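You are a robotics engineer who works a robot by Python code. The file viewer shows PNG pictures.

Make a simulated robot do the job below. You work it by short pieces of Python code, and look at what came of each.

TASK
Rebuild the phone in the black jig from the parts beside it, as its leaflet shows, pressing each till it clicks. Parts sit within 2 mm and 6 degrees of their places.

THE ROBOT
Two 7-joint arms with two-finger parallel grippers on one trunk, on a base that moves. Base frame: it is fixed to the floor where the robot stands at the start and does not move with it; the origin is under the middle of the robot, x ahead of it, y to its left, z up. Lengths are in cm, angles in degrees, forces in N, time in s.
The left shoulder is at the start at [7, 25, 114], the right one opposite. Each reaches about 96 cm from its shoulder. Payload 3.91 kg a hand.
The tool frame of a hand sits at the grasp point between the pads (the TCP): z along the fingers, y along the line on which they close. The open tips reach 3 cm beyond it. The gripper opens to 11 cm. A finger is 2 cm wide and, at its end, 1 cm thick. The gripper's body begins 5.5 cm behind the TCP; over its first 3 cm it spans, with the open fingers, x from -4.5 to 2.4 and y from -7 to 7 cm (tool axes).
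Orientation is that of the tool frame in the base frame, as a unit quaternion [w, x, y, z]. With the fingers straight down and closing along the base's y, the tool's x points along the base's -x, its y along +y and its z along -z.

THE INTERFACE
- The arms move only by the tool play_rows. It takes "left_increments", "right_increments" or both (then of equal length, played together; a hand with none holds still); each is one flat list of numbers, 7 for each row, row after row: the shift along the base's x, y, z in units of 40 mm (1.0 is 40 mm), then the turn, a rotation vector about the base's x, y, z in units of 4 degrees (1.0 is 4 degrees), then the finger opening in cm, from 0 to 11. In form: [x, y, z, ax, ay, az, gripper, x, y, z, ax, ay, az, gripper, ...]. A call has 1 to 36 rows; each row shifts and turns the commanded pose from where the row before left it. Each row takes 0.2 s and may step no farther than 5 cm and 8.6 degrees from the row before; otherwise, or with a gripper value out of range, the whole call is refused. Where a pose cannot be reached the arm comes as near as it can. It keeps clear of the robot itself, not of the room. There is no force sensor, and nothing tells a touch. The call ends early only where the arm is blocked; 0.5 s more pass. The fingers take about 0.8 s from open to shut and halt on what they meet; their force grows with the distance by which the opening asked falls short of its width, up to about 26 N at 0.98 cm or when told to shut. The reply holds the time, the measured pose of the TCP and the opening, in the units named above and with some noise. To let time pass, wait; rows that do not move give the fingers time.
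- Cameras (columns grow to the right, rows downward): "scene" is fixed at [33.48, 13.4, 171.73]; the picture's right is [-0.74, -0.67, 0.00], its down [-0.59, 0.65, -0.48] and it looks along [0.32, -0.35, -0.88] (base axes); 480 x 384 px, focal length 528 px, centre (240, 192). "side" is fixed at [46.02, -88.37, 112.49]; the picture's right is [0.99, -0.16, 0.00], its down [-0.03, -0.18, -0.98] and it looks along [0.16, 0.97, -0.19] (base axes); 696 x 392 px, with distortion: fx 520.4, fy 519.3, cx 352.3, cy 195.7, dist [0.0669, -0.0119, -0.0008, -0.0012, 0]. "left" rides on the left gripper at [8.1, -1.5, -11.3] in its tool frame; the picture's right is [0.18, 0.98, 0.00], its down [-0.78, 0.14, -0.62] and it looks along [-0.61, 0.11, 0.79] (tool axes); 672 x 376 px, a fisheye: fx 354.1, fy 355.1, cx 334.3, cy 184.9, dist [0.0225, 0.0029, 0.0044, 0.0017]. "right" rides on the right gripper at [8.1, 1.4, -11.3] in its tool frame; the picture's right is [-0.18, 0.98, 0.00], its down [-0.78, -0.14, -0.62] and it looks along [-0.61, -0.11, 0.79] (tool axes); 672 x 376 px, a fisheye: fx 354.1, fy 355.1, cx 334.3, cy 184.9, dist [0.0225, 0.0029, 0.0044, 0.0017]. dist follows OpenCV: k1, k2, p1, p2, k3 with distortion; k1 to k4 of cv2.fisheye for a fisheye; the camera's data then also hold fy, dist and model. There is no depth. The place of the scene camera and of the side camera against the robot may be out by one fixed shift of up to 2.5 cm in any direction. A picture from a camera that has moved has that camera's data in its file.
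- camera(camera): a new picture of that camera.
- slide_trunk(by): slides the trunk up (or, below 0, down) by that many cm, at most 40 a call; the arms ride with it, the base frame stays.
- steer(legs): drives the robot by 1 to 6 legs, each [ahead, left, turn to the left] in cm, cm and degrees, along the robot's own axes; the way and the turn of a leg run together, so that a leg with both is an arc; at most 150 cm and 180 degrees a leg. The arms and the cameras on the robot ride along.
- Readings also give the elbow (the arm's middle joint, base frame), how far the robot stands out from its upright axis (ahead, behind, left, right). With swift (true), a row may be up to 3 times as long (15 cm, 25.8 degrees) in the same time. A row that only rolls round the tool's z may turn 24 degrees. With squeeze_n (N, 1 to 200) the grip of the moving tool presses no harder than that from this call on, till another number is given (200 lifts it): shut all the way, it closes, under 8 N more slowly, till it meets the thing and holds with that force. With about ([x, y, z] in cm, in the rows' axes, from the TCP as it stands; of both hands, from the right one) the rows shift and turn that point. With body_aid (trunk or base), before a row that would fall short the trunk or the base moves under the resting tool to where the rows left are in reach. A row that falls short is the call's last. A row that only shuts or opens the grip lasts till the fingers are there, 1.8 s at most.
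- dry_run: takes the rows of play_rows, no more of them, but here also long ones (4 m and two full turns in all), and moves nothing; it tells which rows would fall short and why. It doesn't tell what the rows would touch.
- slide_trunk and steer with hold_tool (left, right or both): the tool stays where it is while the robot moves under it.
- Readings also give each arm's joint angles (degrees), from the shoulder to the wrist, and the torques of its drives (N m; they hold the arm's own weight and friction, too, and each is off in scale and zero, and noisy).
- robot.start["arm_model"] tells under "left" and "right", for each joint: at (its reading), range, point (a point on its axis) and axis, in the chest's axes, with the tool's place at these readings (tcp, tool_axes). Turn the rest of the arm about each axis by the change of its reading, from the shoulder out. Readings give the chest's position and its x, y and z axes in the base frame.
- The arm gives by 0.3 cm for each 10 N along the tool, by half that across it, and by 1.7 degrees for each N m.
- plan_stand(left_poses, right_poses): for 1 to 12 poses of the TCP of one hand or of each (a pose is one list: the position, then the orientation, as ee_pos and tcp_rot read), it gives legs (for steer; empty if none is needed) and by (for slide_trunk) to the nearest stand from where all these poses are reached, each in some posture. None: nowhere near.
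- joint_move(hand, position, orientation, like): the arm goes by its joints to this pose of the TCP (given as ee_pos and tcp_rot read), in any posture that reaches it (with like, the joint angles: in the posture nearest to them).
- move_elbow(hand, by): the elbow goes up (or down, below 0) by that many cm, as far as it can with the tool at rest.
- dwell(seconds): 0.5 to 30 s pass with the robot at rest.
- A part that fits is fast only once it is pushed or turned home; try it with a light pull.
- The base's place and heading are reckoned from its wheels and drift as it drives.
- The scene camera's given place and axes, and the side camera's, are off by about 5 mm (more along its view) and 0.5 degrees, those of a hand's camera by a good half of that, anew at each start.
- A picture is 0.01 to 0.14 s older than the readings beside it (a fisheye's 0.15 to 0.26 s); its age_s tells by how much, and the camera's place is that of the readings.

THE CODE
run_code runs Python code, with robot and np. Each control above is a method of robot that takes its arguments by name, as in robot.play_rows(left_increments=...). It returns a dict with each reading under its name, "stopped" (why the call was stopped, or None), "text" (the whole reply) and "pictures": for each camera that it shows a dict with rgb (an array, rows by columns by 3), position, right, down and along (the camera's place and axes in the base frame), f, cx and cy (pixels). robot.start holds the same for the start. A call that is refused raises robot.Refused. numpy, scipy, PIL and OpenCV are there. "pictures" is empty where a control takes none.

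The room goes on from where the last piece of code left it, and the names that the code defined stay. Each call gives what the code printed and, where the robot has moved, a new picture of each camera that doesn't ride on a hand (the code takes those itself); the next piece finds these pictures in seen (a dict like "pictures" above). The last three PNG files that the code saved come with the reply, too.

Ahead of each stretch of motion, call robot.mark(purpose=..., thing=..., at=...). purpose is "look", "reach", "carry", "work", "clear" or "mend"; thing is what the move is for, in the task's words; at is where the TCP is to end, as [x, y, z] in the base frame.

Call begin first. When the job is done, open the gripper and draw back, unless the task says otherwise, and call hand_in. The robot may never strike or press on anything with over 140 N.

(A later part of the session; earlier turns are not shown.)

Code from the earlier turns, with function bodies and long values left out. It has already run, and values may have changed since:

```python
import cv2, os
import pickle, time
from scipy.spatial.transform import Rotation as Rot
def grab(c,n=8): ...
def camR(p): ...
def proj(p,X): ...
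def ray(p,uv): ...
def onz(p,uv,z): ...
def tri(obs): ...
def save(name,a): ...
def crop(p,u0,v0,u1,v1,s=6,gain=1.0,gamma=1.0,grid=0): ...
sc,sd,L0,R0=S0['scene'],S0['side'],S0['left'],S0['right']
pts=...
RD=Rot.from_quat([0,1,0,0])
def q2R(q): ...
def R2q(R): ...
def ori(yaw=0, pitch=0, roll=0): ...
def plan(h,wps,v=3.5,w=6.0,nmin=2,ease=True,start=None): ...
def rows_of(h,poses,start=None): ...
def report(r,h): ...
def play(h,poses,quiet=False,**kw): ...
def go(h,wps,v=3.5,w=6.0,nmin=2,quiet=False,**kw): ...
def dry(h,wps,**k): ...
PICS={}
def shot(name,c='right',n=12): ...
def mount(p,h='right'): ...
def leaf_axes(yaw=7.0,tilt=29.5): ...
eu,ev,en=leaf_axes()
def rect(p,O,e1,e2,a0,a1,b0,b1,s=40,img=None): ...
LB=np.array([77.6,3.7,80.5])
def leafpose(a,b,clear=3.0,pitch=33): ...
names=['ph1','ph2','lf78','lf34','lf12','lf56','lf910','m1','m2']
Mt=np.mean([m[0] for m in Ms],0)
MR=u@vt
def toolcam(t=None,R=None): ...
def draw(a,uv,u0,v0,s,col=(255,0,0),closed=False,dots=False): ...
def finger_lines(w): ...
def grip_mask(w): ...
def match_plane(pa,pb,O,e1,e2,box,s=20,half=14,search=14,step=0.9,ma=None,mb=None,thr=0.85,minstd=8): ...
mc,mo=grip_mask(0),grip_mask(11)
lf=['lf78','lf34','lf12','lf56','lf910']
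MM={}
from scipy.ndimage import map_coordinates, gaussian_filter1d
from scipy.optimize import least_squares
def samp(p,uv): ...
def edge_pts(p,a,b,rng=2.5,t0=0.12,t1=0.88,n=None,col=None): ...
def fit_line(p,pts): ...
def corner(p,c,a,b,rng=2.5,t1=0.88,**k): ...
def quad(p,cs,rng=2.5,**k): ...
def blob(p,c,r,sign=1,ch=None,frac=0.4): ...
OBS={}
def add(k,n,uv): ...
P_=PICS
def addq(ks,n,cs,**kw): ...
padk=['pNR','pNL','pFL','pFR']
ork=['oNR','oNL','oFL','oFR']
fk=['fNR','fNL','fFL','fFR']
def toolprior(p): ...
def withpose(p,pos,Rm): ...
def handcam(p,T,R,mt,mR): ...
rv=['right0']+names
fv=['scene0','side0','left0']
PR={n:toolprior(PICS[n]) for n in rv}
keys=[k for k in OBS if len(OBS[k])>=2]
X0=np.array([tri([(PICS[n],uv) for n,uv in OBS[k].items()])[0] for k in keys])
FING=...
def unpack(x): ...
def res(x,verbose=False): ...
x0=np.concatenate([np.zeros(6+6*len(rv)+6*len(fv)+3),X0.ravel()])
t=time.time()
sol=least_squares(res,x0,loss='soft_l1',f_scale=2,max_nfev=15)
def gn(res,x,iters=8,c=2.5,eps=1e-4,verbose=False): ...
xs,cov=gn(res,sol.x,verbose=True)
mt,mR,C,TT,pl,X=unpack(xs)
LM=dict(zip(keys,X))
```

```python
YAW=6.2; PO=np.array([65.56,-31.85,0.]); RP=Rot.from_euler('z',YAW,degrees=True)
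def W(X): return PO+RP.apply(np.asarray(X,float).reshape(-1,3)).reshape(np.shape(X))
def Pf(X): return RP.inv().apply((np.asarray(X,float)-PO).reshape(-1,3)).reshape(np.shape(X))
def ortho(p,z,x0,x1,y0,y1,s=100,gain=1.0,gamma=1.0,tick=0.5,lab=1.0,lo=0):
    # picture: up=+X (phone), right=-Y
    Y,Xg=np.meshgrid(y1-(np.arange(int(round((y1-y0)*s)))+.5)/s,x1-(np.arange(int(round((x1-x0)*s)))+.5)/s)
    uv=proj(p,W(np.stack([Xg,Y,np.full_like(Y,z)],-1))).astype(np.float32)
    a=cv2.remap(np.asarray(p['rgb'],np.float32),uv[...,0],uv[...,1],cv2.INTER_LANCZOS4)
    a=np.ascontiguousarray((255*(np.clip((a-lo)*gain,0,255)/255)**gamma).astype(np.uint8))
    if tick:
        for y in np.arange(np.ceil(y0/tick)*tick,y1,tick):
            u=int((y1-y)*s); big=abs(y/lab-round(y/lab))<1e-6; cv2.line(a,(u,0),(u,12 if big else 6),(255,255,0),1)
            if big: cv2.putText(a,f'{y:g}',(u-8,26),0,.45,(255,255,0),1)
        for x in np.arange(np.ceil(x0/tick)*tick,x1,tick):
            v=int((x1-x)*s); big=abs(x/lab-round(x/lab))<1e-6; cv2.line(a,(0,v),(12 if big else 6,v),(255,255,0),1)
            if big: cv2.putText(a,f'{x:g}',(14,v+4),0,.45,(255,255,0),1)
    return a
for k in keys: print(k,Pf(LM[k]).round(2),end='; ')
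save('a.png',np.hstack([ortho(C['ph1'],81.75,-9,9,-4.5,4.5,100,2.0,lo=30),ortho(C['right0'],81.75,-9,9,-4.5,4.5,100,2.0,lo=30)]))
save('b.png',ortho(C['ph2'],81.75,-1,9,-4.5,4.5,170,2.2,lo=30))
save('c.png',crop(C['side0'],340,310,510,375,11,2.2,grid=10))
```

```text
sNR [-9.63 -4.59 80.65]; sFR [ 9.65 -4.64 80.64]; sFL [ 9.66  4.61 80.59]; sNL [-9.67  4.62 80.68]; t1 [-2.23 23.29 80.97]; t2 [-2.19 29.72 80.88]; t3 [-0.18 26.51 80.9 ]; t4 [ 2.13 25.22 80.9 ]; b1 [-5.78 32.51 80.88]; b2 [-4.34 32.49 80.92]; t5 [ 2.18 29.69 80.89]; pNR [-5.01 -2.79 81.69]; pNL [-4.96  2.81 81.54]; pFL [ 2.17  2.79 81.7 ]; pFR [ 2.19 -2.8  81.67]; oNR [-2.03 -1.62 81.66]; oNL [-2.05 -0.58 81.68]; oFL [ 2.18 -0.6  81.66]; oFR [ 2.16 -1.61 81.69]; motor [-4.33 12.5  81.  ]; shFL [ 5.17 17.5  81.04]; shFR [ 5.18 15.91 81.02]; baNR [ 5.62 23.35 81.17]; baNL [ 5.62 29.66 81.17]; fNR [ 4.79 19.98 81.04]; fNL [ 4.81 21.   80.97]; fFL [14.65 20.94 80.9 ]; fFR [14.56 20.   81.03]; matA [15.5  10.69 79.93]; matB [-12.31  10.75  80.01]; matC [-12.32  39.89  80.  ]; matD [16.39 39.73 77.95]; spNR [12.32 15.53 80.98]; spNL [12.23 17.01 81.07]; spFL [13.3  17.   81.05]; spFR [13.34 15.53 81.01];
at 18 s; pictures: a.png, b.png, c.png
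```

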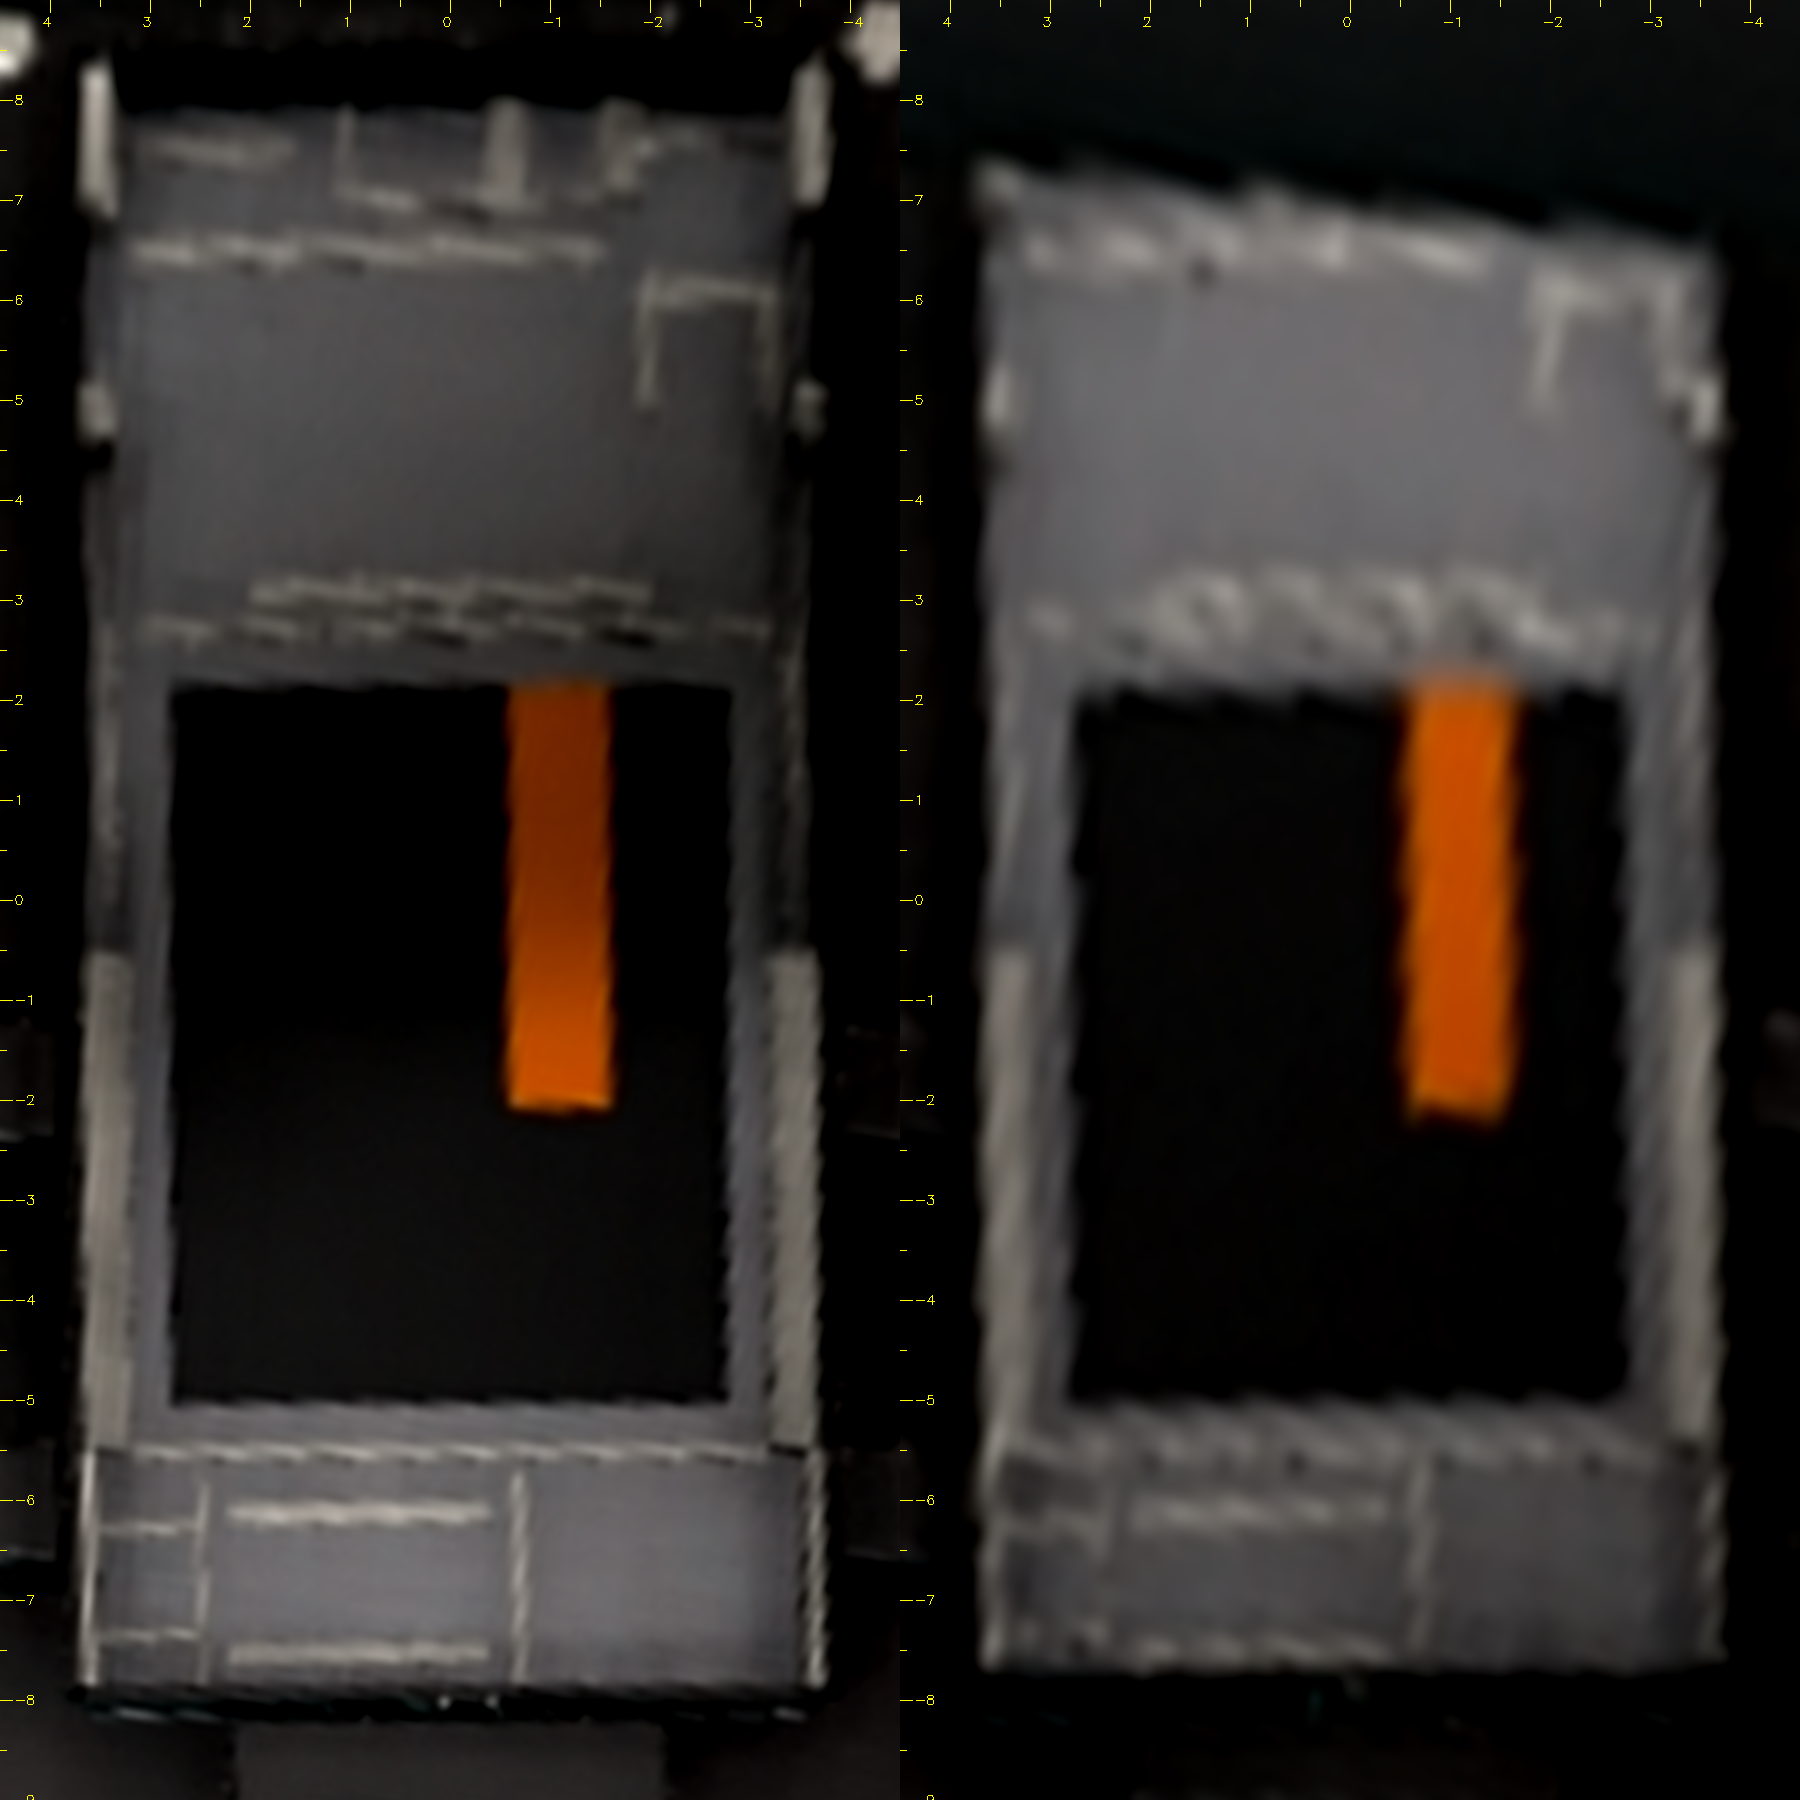

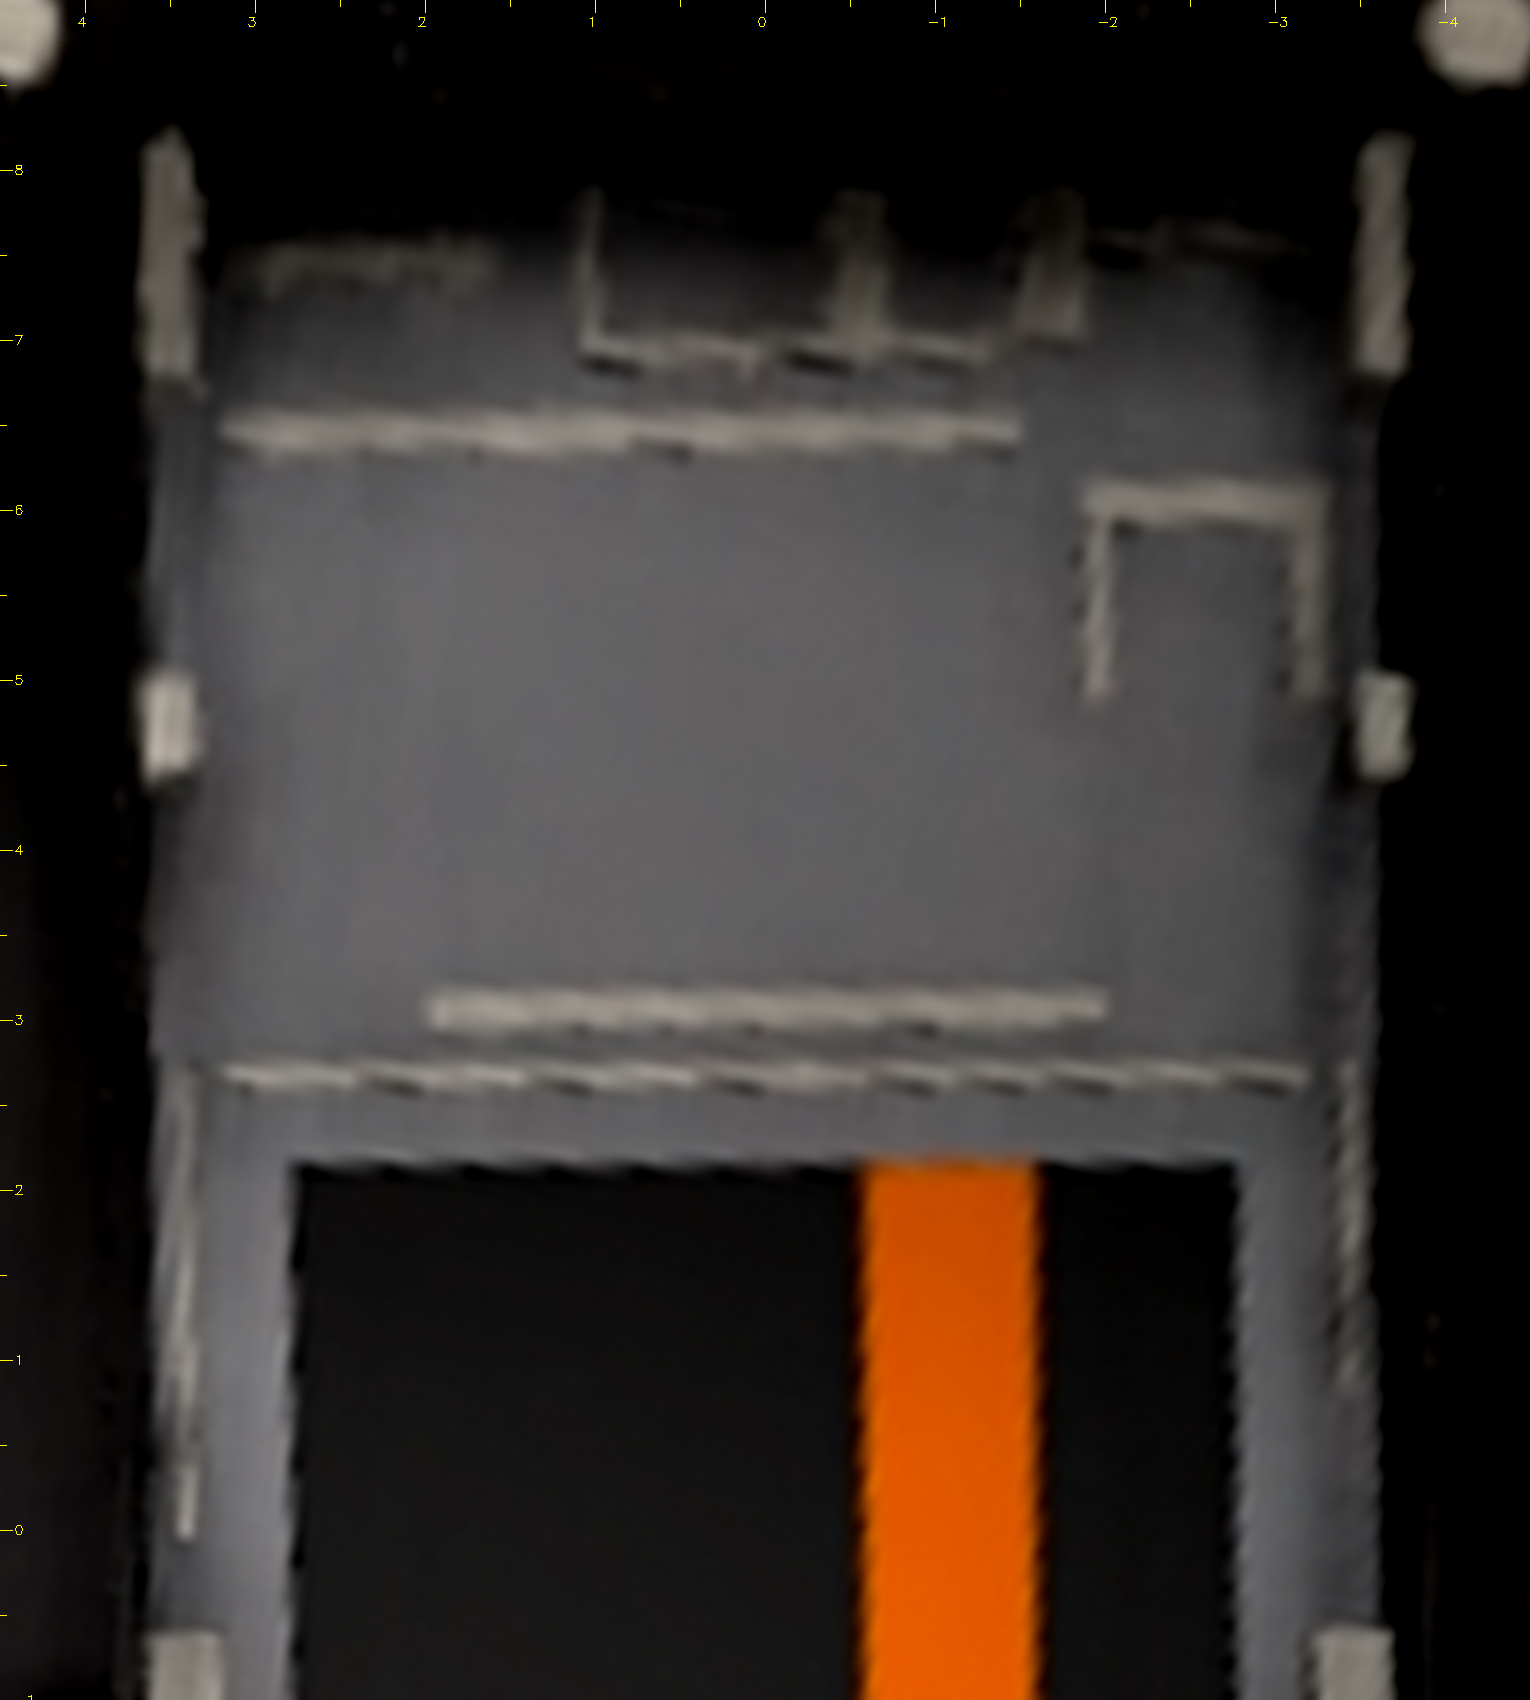

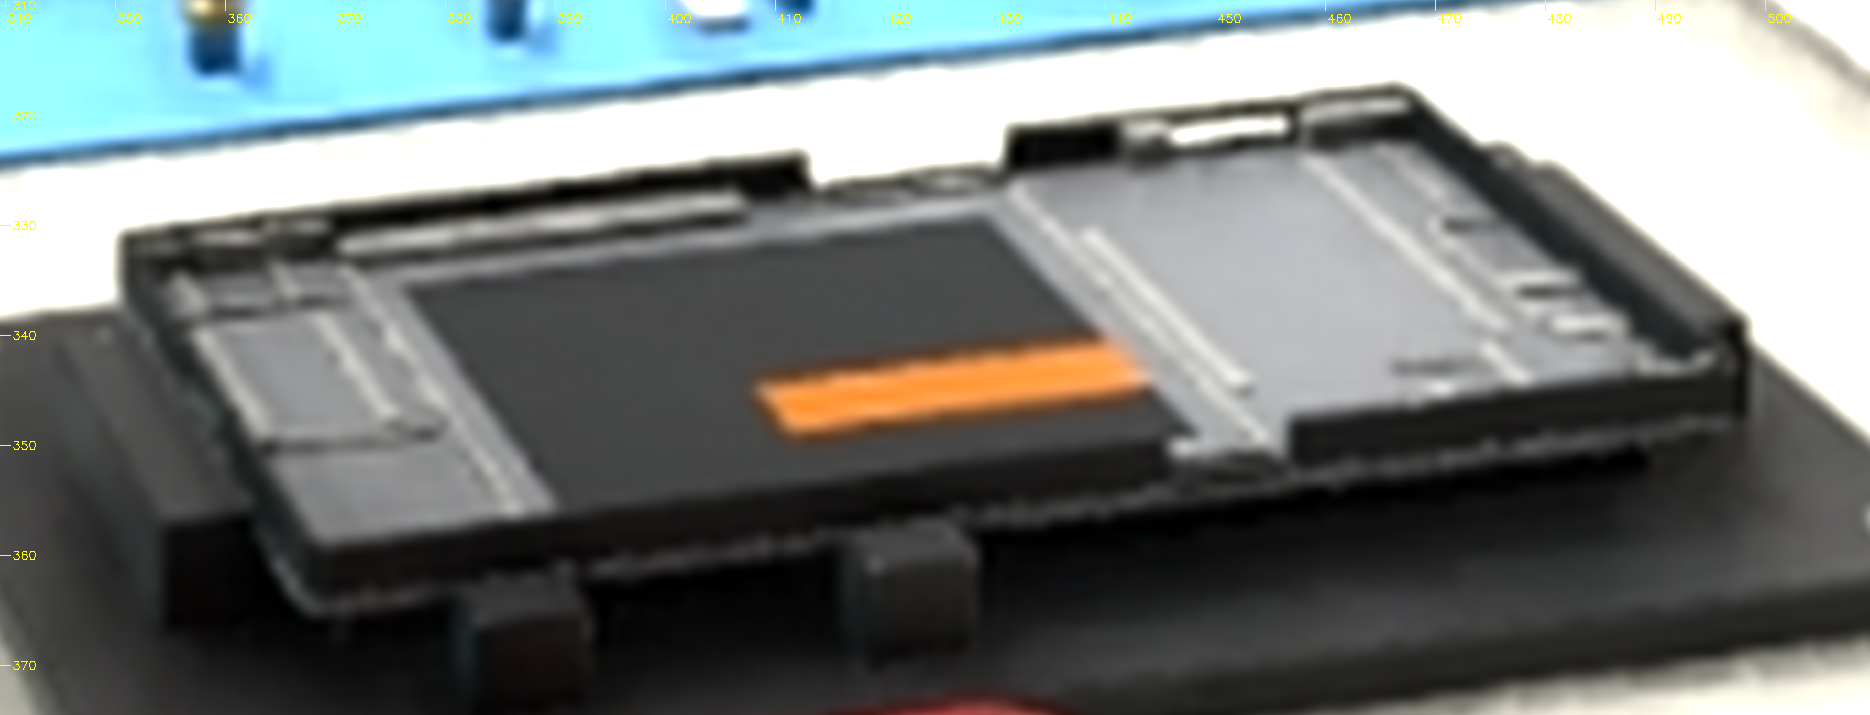

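```python
def vortho(p,Y,x0,x1,z0,z1,s=100,gain=1.0,gamma=1.0):
    Xg,Z=np.meshgrid(x0+(np.arange(int(round((x1-x0)*s)))+.5)/s,z1-(np.arange(int(round((z1-z0)*s)))+.5)/s)
    uv=proj(p,W(np.stack([Xg,np.full_like(Xg,Y),Z],-1))).astype(np.float32)
    a=cv2.remap(np.asarray(p['rgb'],np.float32),uv[...,0],uv[...,1],cv2.INTER_LANCZOS4)
    a=np.ascontiguousarray((255*(np.clip(a*gain,0,255)/255)**gamma).astype(np.uint8))
    for x in np.arange(np.ceil(x0*2)/2,x1,.5):
        u=int((x-x0)*s);big=abs(x-round(x))<1e-6;cv2.line(a,(u,0),(u,12 if big else 6),(255,0,0),1)
        if big: cv2.putText(a,f'{x:g}',(u-8,26),0,.45,(255,0,0),1)
    for z in np.arange(np.ceil(z0*2)/2,z1,.5):
        v=int((z1-z)*s);cv2.line(a,(0,v),(12,v),(255,0,0),1);cv2.putText(a,f'{z:g}',(14,v+4),0,.45,(255,0,0),1)
    return a
sdC=C['side0']
save('a.png',np.vstack([vortho(sdC,3.7,-9,9,80.5,83.2,105,1.5,.7),vortho(sdC,-3.8,-9,9,80.2,83.2,105,1.5,.7)]))
save('b.png',np.hstack([ortho(C['ph2'],82.1,-1,9,-4.5,4.5,100,2.2,.7),ortho(C['ph1'],82.1,-9,1,-4.5,4.5,100,2.0,.7)]))
# leaflet super-resolution
nrm=en+pl[0]*eu+pl[1]*ev; nrm/=np.linalg.norm(nrm); LO=LB+20*eu+14*ev+pl[2]*en
e1=eu-nrm*(eu@nrm); e1/=np.linalg.norm(e1); e2=np.cross(nrm,e1); e2*=np.sign(e2@ev); LO=LO-20*e1-14*e2
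def fuse(box,s=100,views=lf,sig=0.55):
    acc=0;ws=0
    for n in views:
        p=C[n]; I=rect(p,LO,e1,e2,*box,s); M=(rect(p,LO,e1,e2,*box,s,img=cv2.erode(mc,np.ones((5,5))).astype(np.float32))>0.98)
        c=LO+(box[0]+box[1])/2*e1+(box[2]+box[3])/2*e2; J=np.stack([proj(p,c+.1*e1)-proj(p,c),proj(p,c+.1*e2)-proj(p,c)])*10
        w=abs(np.linalg.det(J))**2*M
        if M.sum()==0: continue
        bg=cv2.GaussianBlur(cv2.dilate(I*M[...,None],np.ones((201,201))),(0,0),80)+1e-3
        acc=acc+I/bg*w[...,None]; ws=ws+w
    return acc/np.maximum(ws,1e-9)[...,None]*250
save('c.png',np.hstack([fuse((22,29,18,25.5),125),fuse((32,39,9.5,17),125)]))
```

```text
at 18 s; pictures: a.png, b.png, c.png
```

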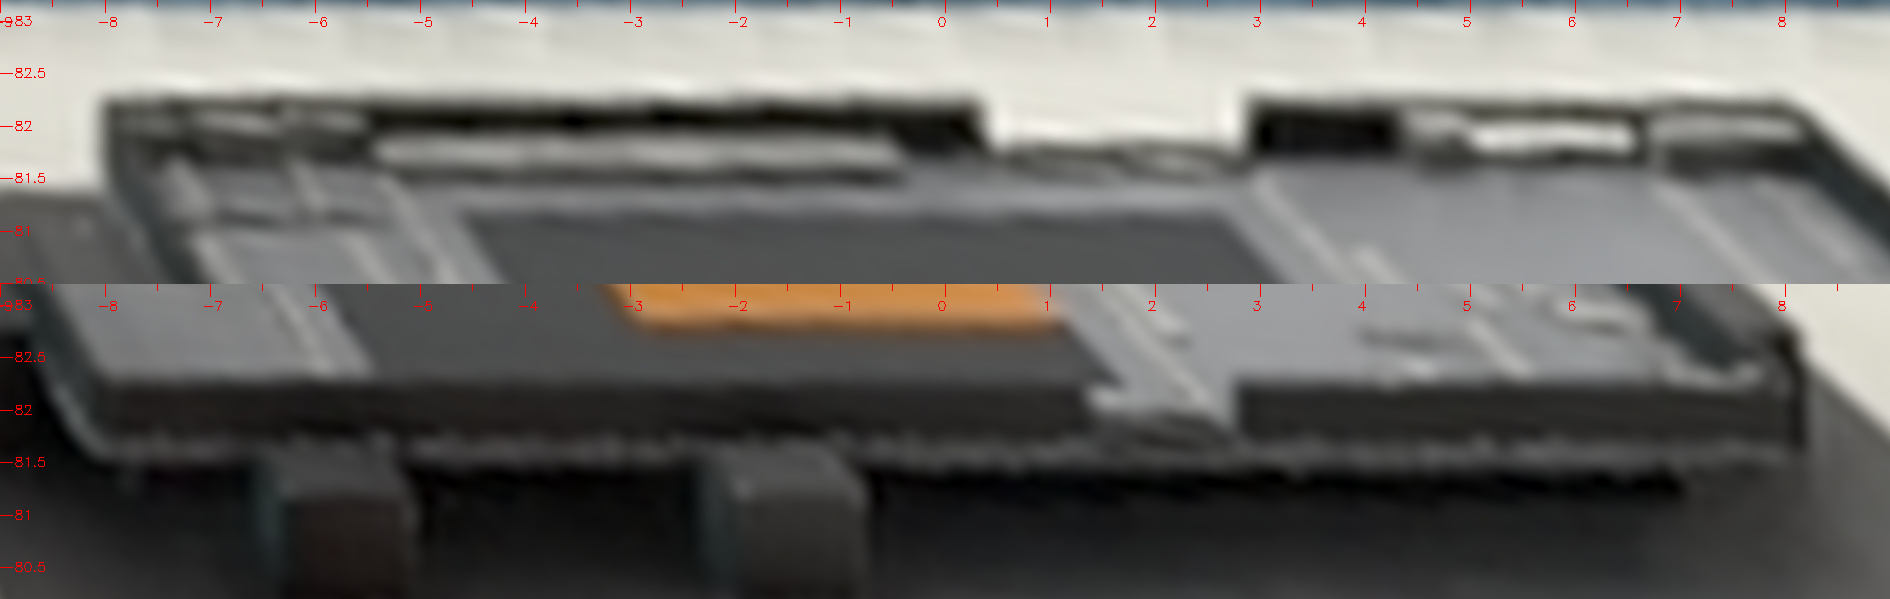

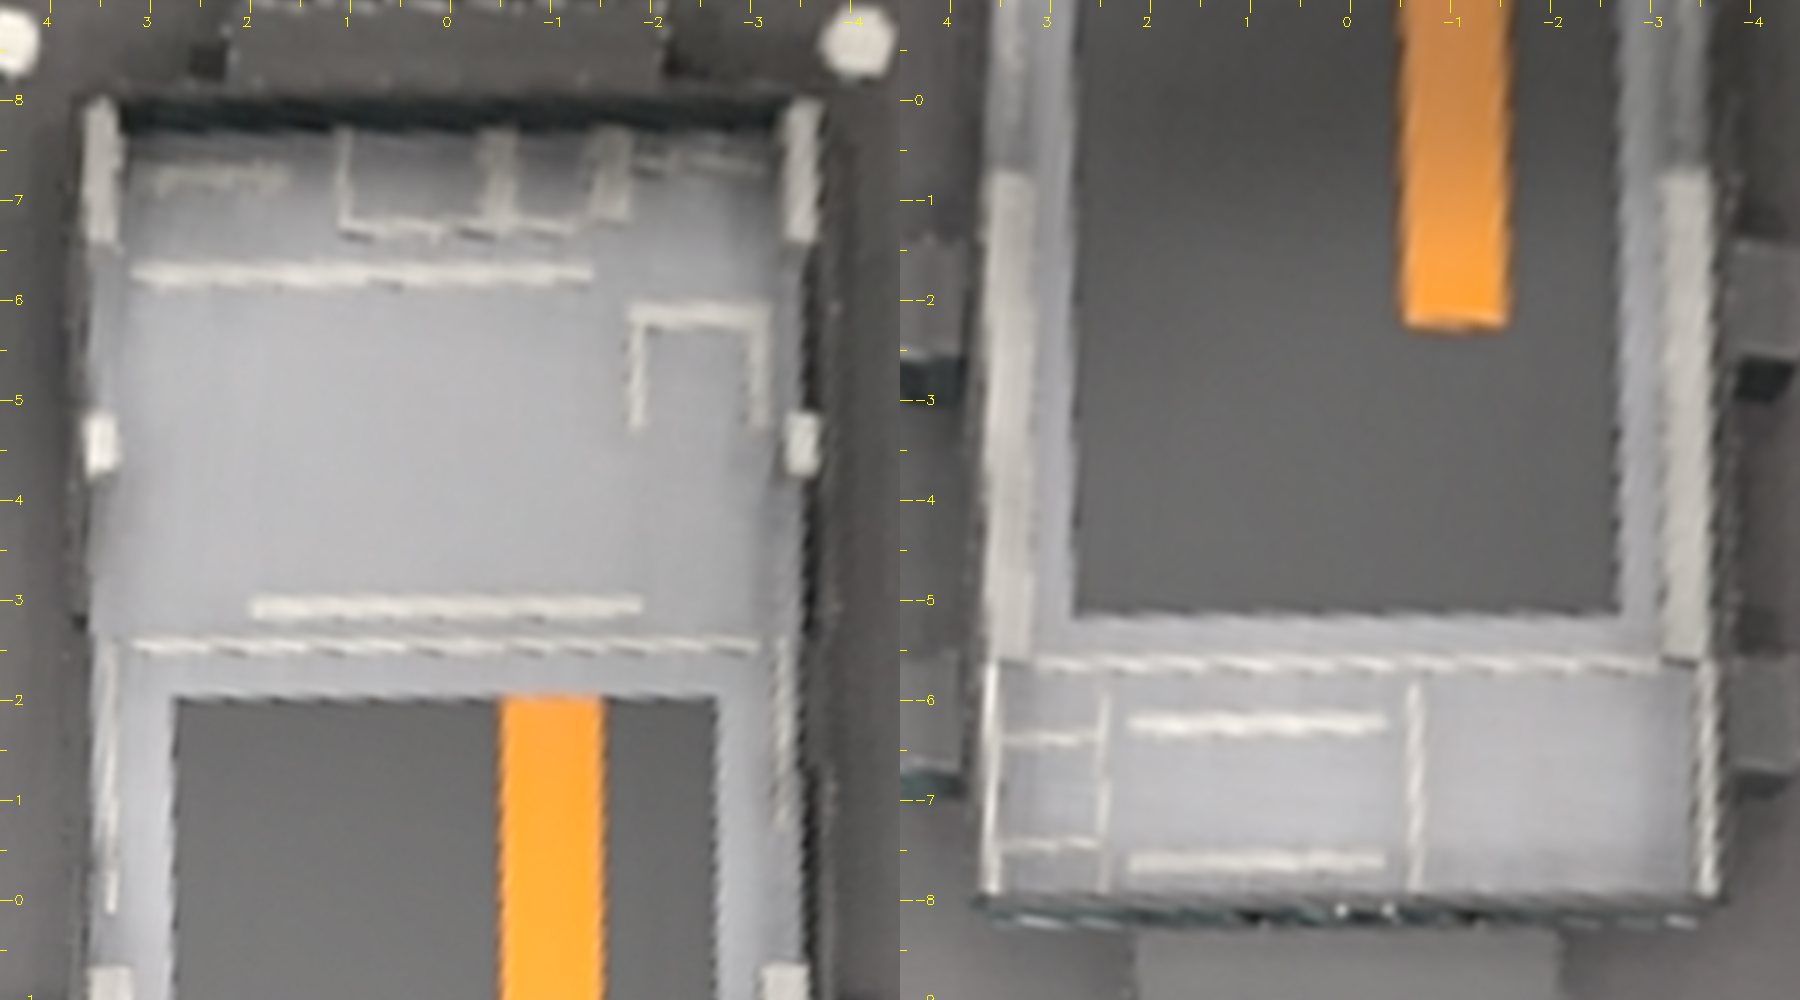

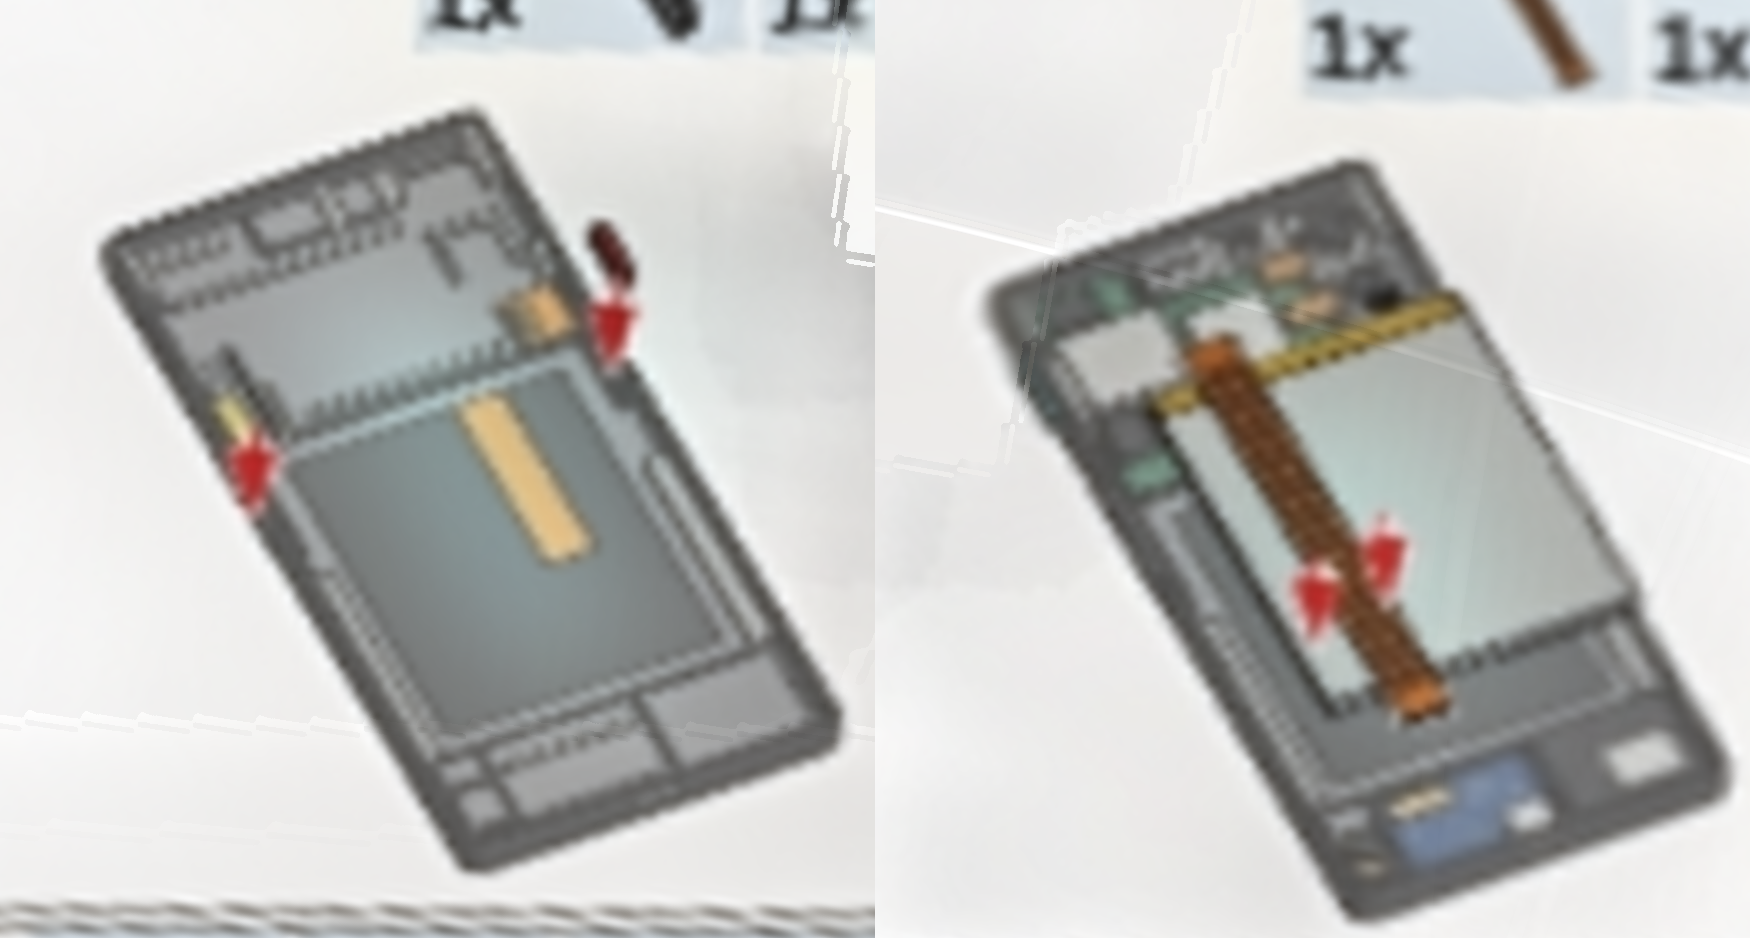

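```python
def fuse(box,s=100,views=lf):
    acc=0;ws=0
    for n in views:
        p=C[n]; I=rect(p,LO,e1,e2,*box,s)
        m=cv2.erode(mc,np.ones((5,5))); m[:3]=0;m[-3:]=0;m[:,:3]=0;m[:,-3:]=0
        M=(rect(p,LO,e1,e2,*box,s,img=m.astype(np.float32))>0.98)
        if M.mean()<0.05: continue
        c=LO+(box[0]+box[1])/2*e1+(box[2]+box[3])/2*e2; J=np.stack([proj(p,c+.1*e1)-proj(p,c),proj(p,c+.1*e2)-proj(p,c)])*10
        w=abs(np.linalg.det(J))**1.5*np.minimum(1,cv2.distanceTransform(M.astype(np.uint8),cv2.DIST_L2,3)/40)
        bg=np.percentile(I[M],75,axis=0)
        acc=acc+I/bg*w[...,None]; ws=ws+w
    return acc/np.maximum(ws,1e-9)[...,None]*235
CELL={}
for k in range(1,12):
    i,j=(k-1)%4,(k-1)//4
    box=(1+10.0*i,11+10.0*i,18-8.5*j,26.5-8.5*j); CELL[k]=(box,fuse(box,125))
az,el=np.radians(25),np.radians(52)
def cellproj(par,X):
    s,u0,v0=par; X=np.asarray(X,float); h=-X[...,0]*np.sin(az)-X[...,1]*np.cos(az); d=X[...,0]*np.cos(az)-X[...,1]*np.sin(az)
    return np.stack([u0+s*h,v0-s*(d*np.sin(el)+(X[...,2]-81.66)*np.cos(el))],-1)
save('a.png',np.vstack([np.hstack([cv2.resize(CELL[k][1],None,fx=.4,fy=.4,interpolation=cv2.INTER_AREA) for k in ks]) for ks in[(1,2,3,4),(5,6,7,8),(9,10,11,11)]]))
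```

```text
at 18 s; pictures: a.png
```

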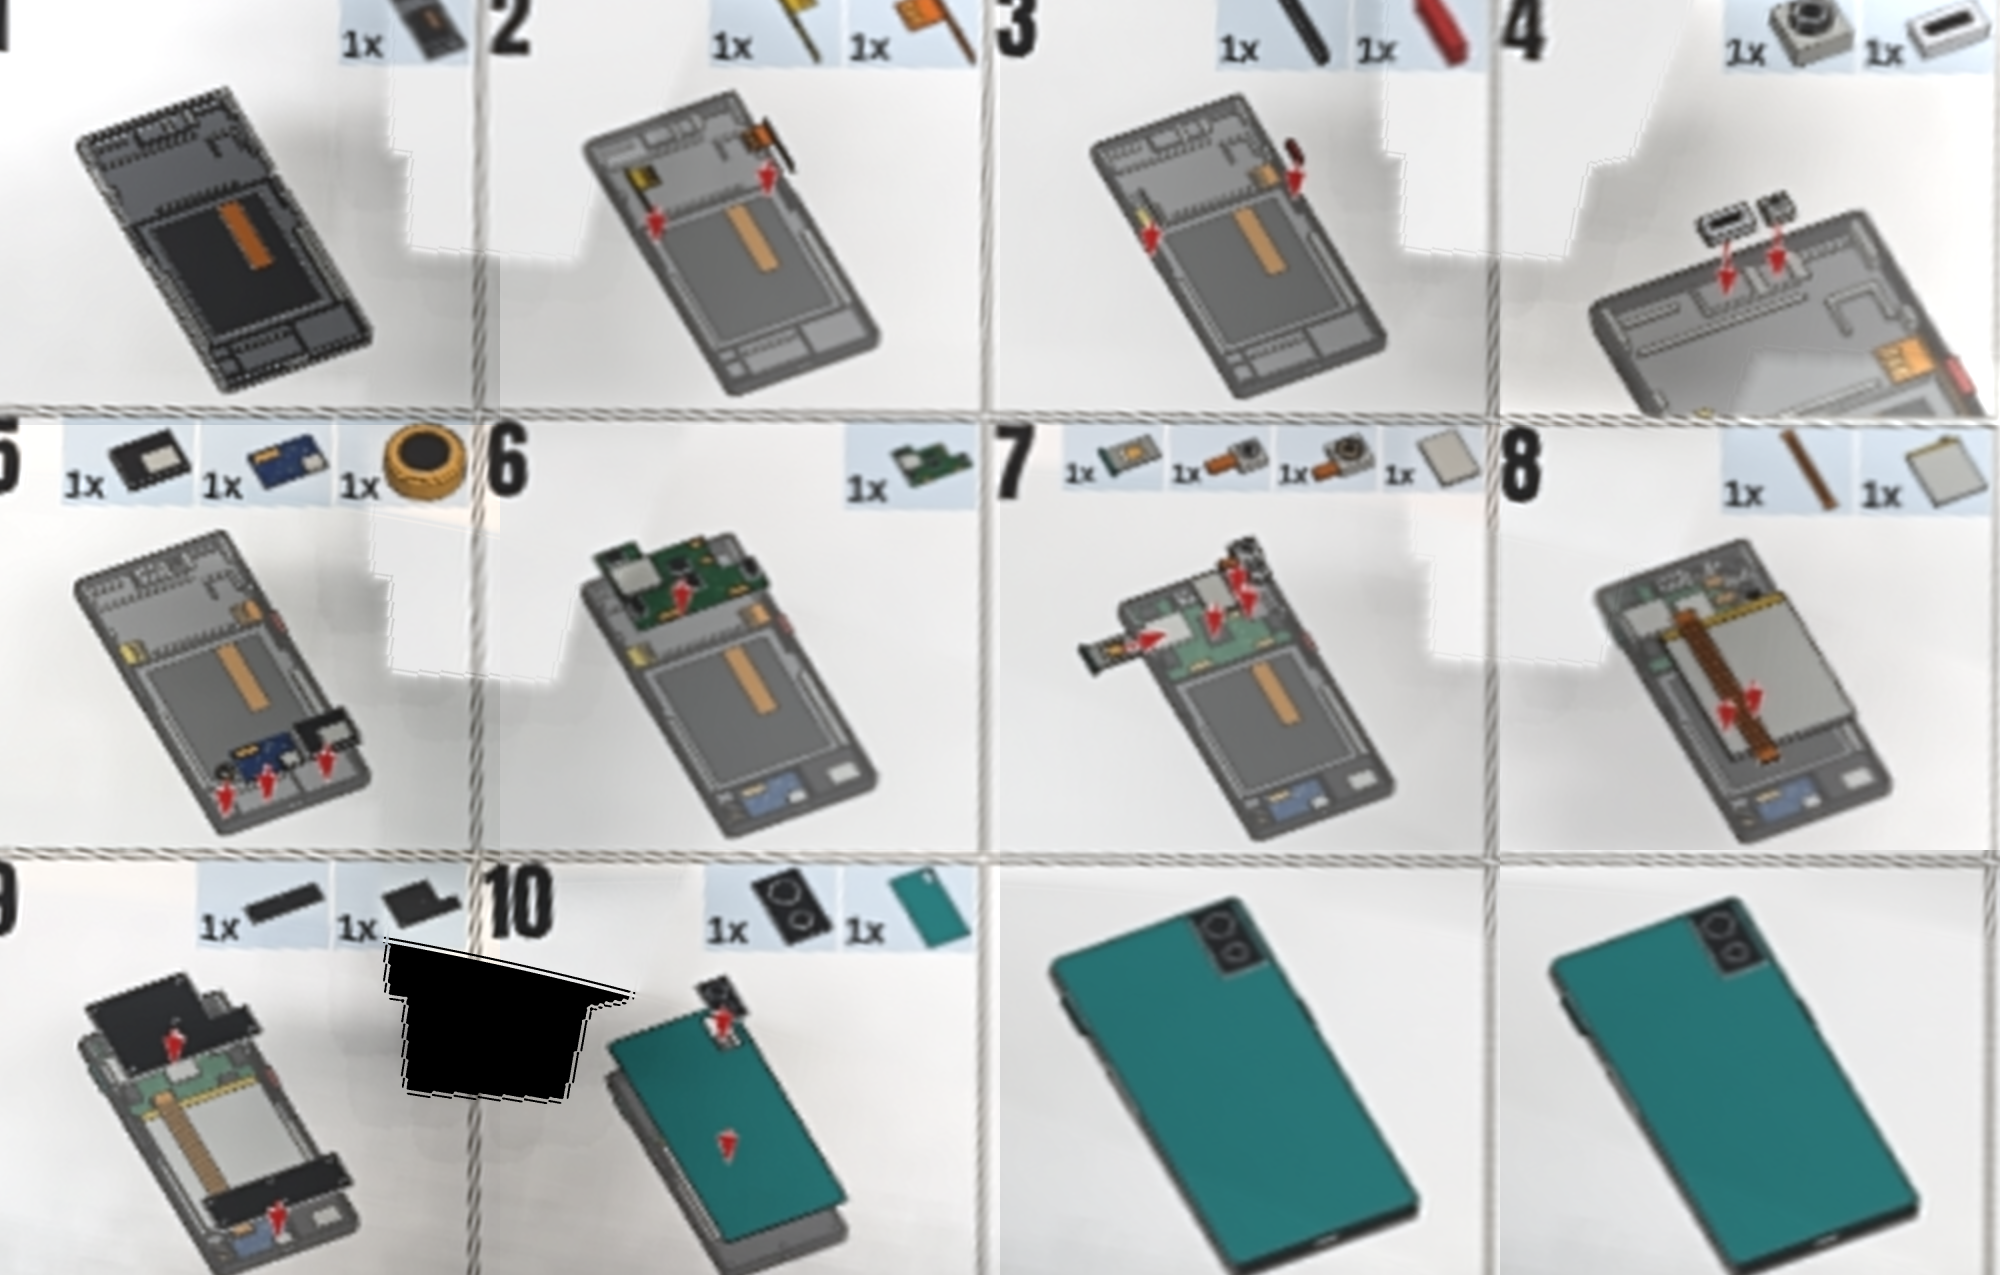

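```python
SIL=[((8.0,3.8,81.5),(-8,3.8,81.5)),((-8.12,3.7,81.5),(-8.12,-3.7,81.5)),((-8,-3.8,82.25),(8,-3.8,82.25)),((8.12,-3.7,82.25),(8.12,3.7,82.25))]
def fitcell(k,par,sil=SIL):
    I=CELL[k][1].max(2)*0+CELL[k][1].min(2); par=np.array(par,float)
    for rng in(25,12,6):
        Xs=[];Q=[];N=[]
        for A,B in sil:
            t=np.linspace(.05,.95,40)[:,None]; X=np.array(A)*(1-t)+np.array(B)*t; c=cellproj(par,X); d=c[-1]-c[0]; d/=np.linalg.norm(d); nn=np.array([d[1],-d[0]])
            if nn@(c.mean(0)-cellproj(par,np.array([0,0,82.])))<0: nn=-nn
            o=np.arange(-rng,rng+.1,.5); uv=c[:,None]+nn*o[None,:,None]
            G=gaussian_filter1d(map_coordinates(I,[uv[...,1],uv[...,0]],order=1,mode='nearest'),5,axis=1,order=1)
            ok=G.max(1)>2; Xs+=list(X[ok]);Q+=list((c+nn*o[G.argmax(1)][:,None])[ok]);N+=[nn]*ok.sum()
        Xs,Q,N=map(np.array,(Xs,Q,N))
        par=least_squares(lambda q:((cellproj(q,Xs)-Q)*N).sum(1),par,loss='cauchy',f_scale=1.5).x
    return par
CP={}
for k,(u,v) in {2:(232,243),3:(238,245),5:(222,257),6:(229,260),7:(255,265),8:(243,266),9:(220,282),11:(232,238)}.items():
    CP[k]=fitcell(k,(54.1 if k not in(7,9,11) else {7:50.5,9:51.5,11:68}[k],u*2.5,v*2.5)); print(k,CP[k].round(1))
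def cellplan(k,z,x0,x1,y0,y1,s=100):
    Y,Xg=np.meshgrid(y1-(np.arange(int(round((y1-y0)*s)))+.5)/s,x1-(np.arange(int(round((x1-x0)*s)))+.5)/s)
    uv=cellproj(CP[k],np.stack([Xg,Y,np.full_like(Y,z)],-1)).astype(np.float32)
    a=np.ascontiguousarray((255*(np.clip(cv2.remap(CELL[k][1].astype(np.float32),uv[...,0],uv[...,1],cv2.INTER_CUBIC),0,255)/255)**0.9).astype(np.uint8))
    for y in np.arange(np.ceil(y0),y1):
        u=int((y1-y)*s); cv2.line(a,(u,0),(u,12),(255,0,0),1); cv2.putText(a,f'{y:g}',(u-8,26),0,.45,(255,0,0),1)
    for x in np.arange(np.ceil(x0),x1):
        v=int((x1-x)*s); cv2.line(a,(0,v),(12,v),(255,0,0),1); cv2.putText(a,f'{x:g}',(14,v+4),0,.45,(255,0,0),1)
    return a
save('a.png',np.hstack([cellplan(5,81.7,-9,9,-4.5,4.5,100),cellplan(6,81.9,-9,9,-4.5,4.5,100)]))
save('b.png',np.hstack([cellplan(7,81.9,-9,9,-4.5,4.5,100),cellplan(8,82.1,-9,9,-4.5,4.5,100)]))
save('c.png',np.hstack([cellplan(9,82.1,-9,9,-4.5,4.5,100),cellplan(11,82.4,-9,9,-4.5,4.5,100)]))
```

```text
2 [ 53.9 576.9 616.5]
3 [ 54.8 592.3 616.6]
5 [ 55.1 549.  643.1]
6 [ 54.6 570.  653.8]
7 [ 51.3 636.3 683.7]
8 [ 53.5 604.7 675.6]
9 [ 52.  542.3 709. ]
11 [ 67.2 591.6 605.5]
at 18 s; pictures: a.png, b.png, c.png
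```

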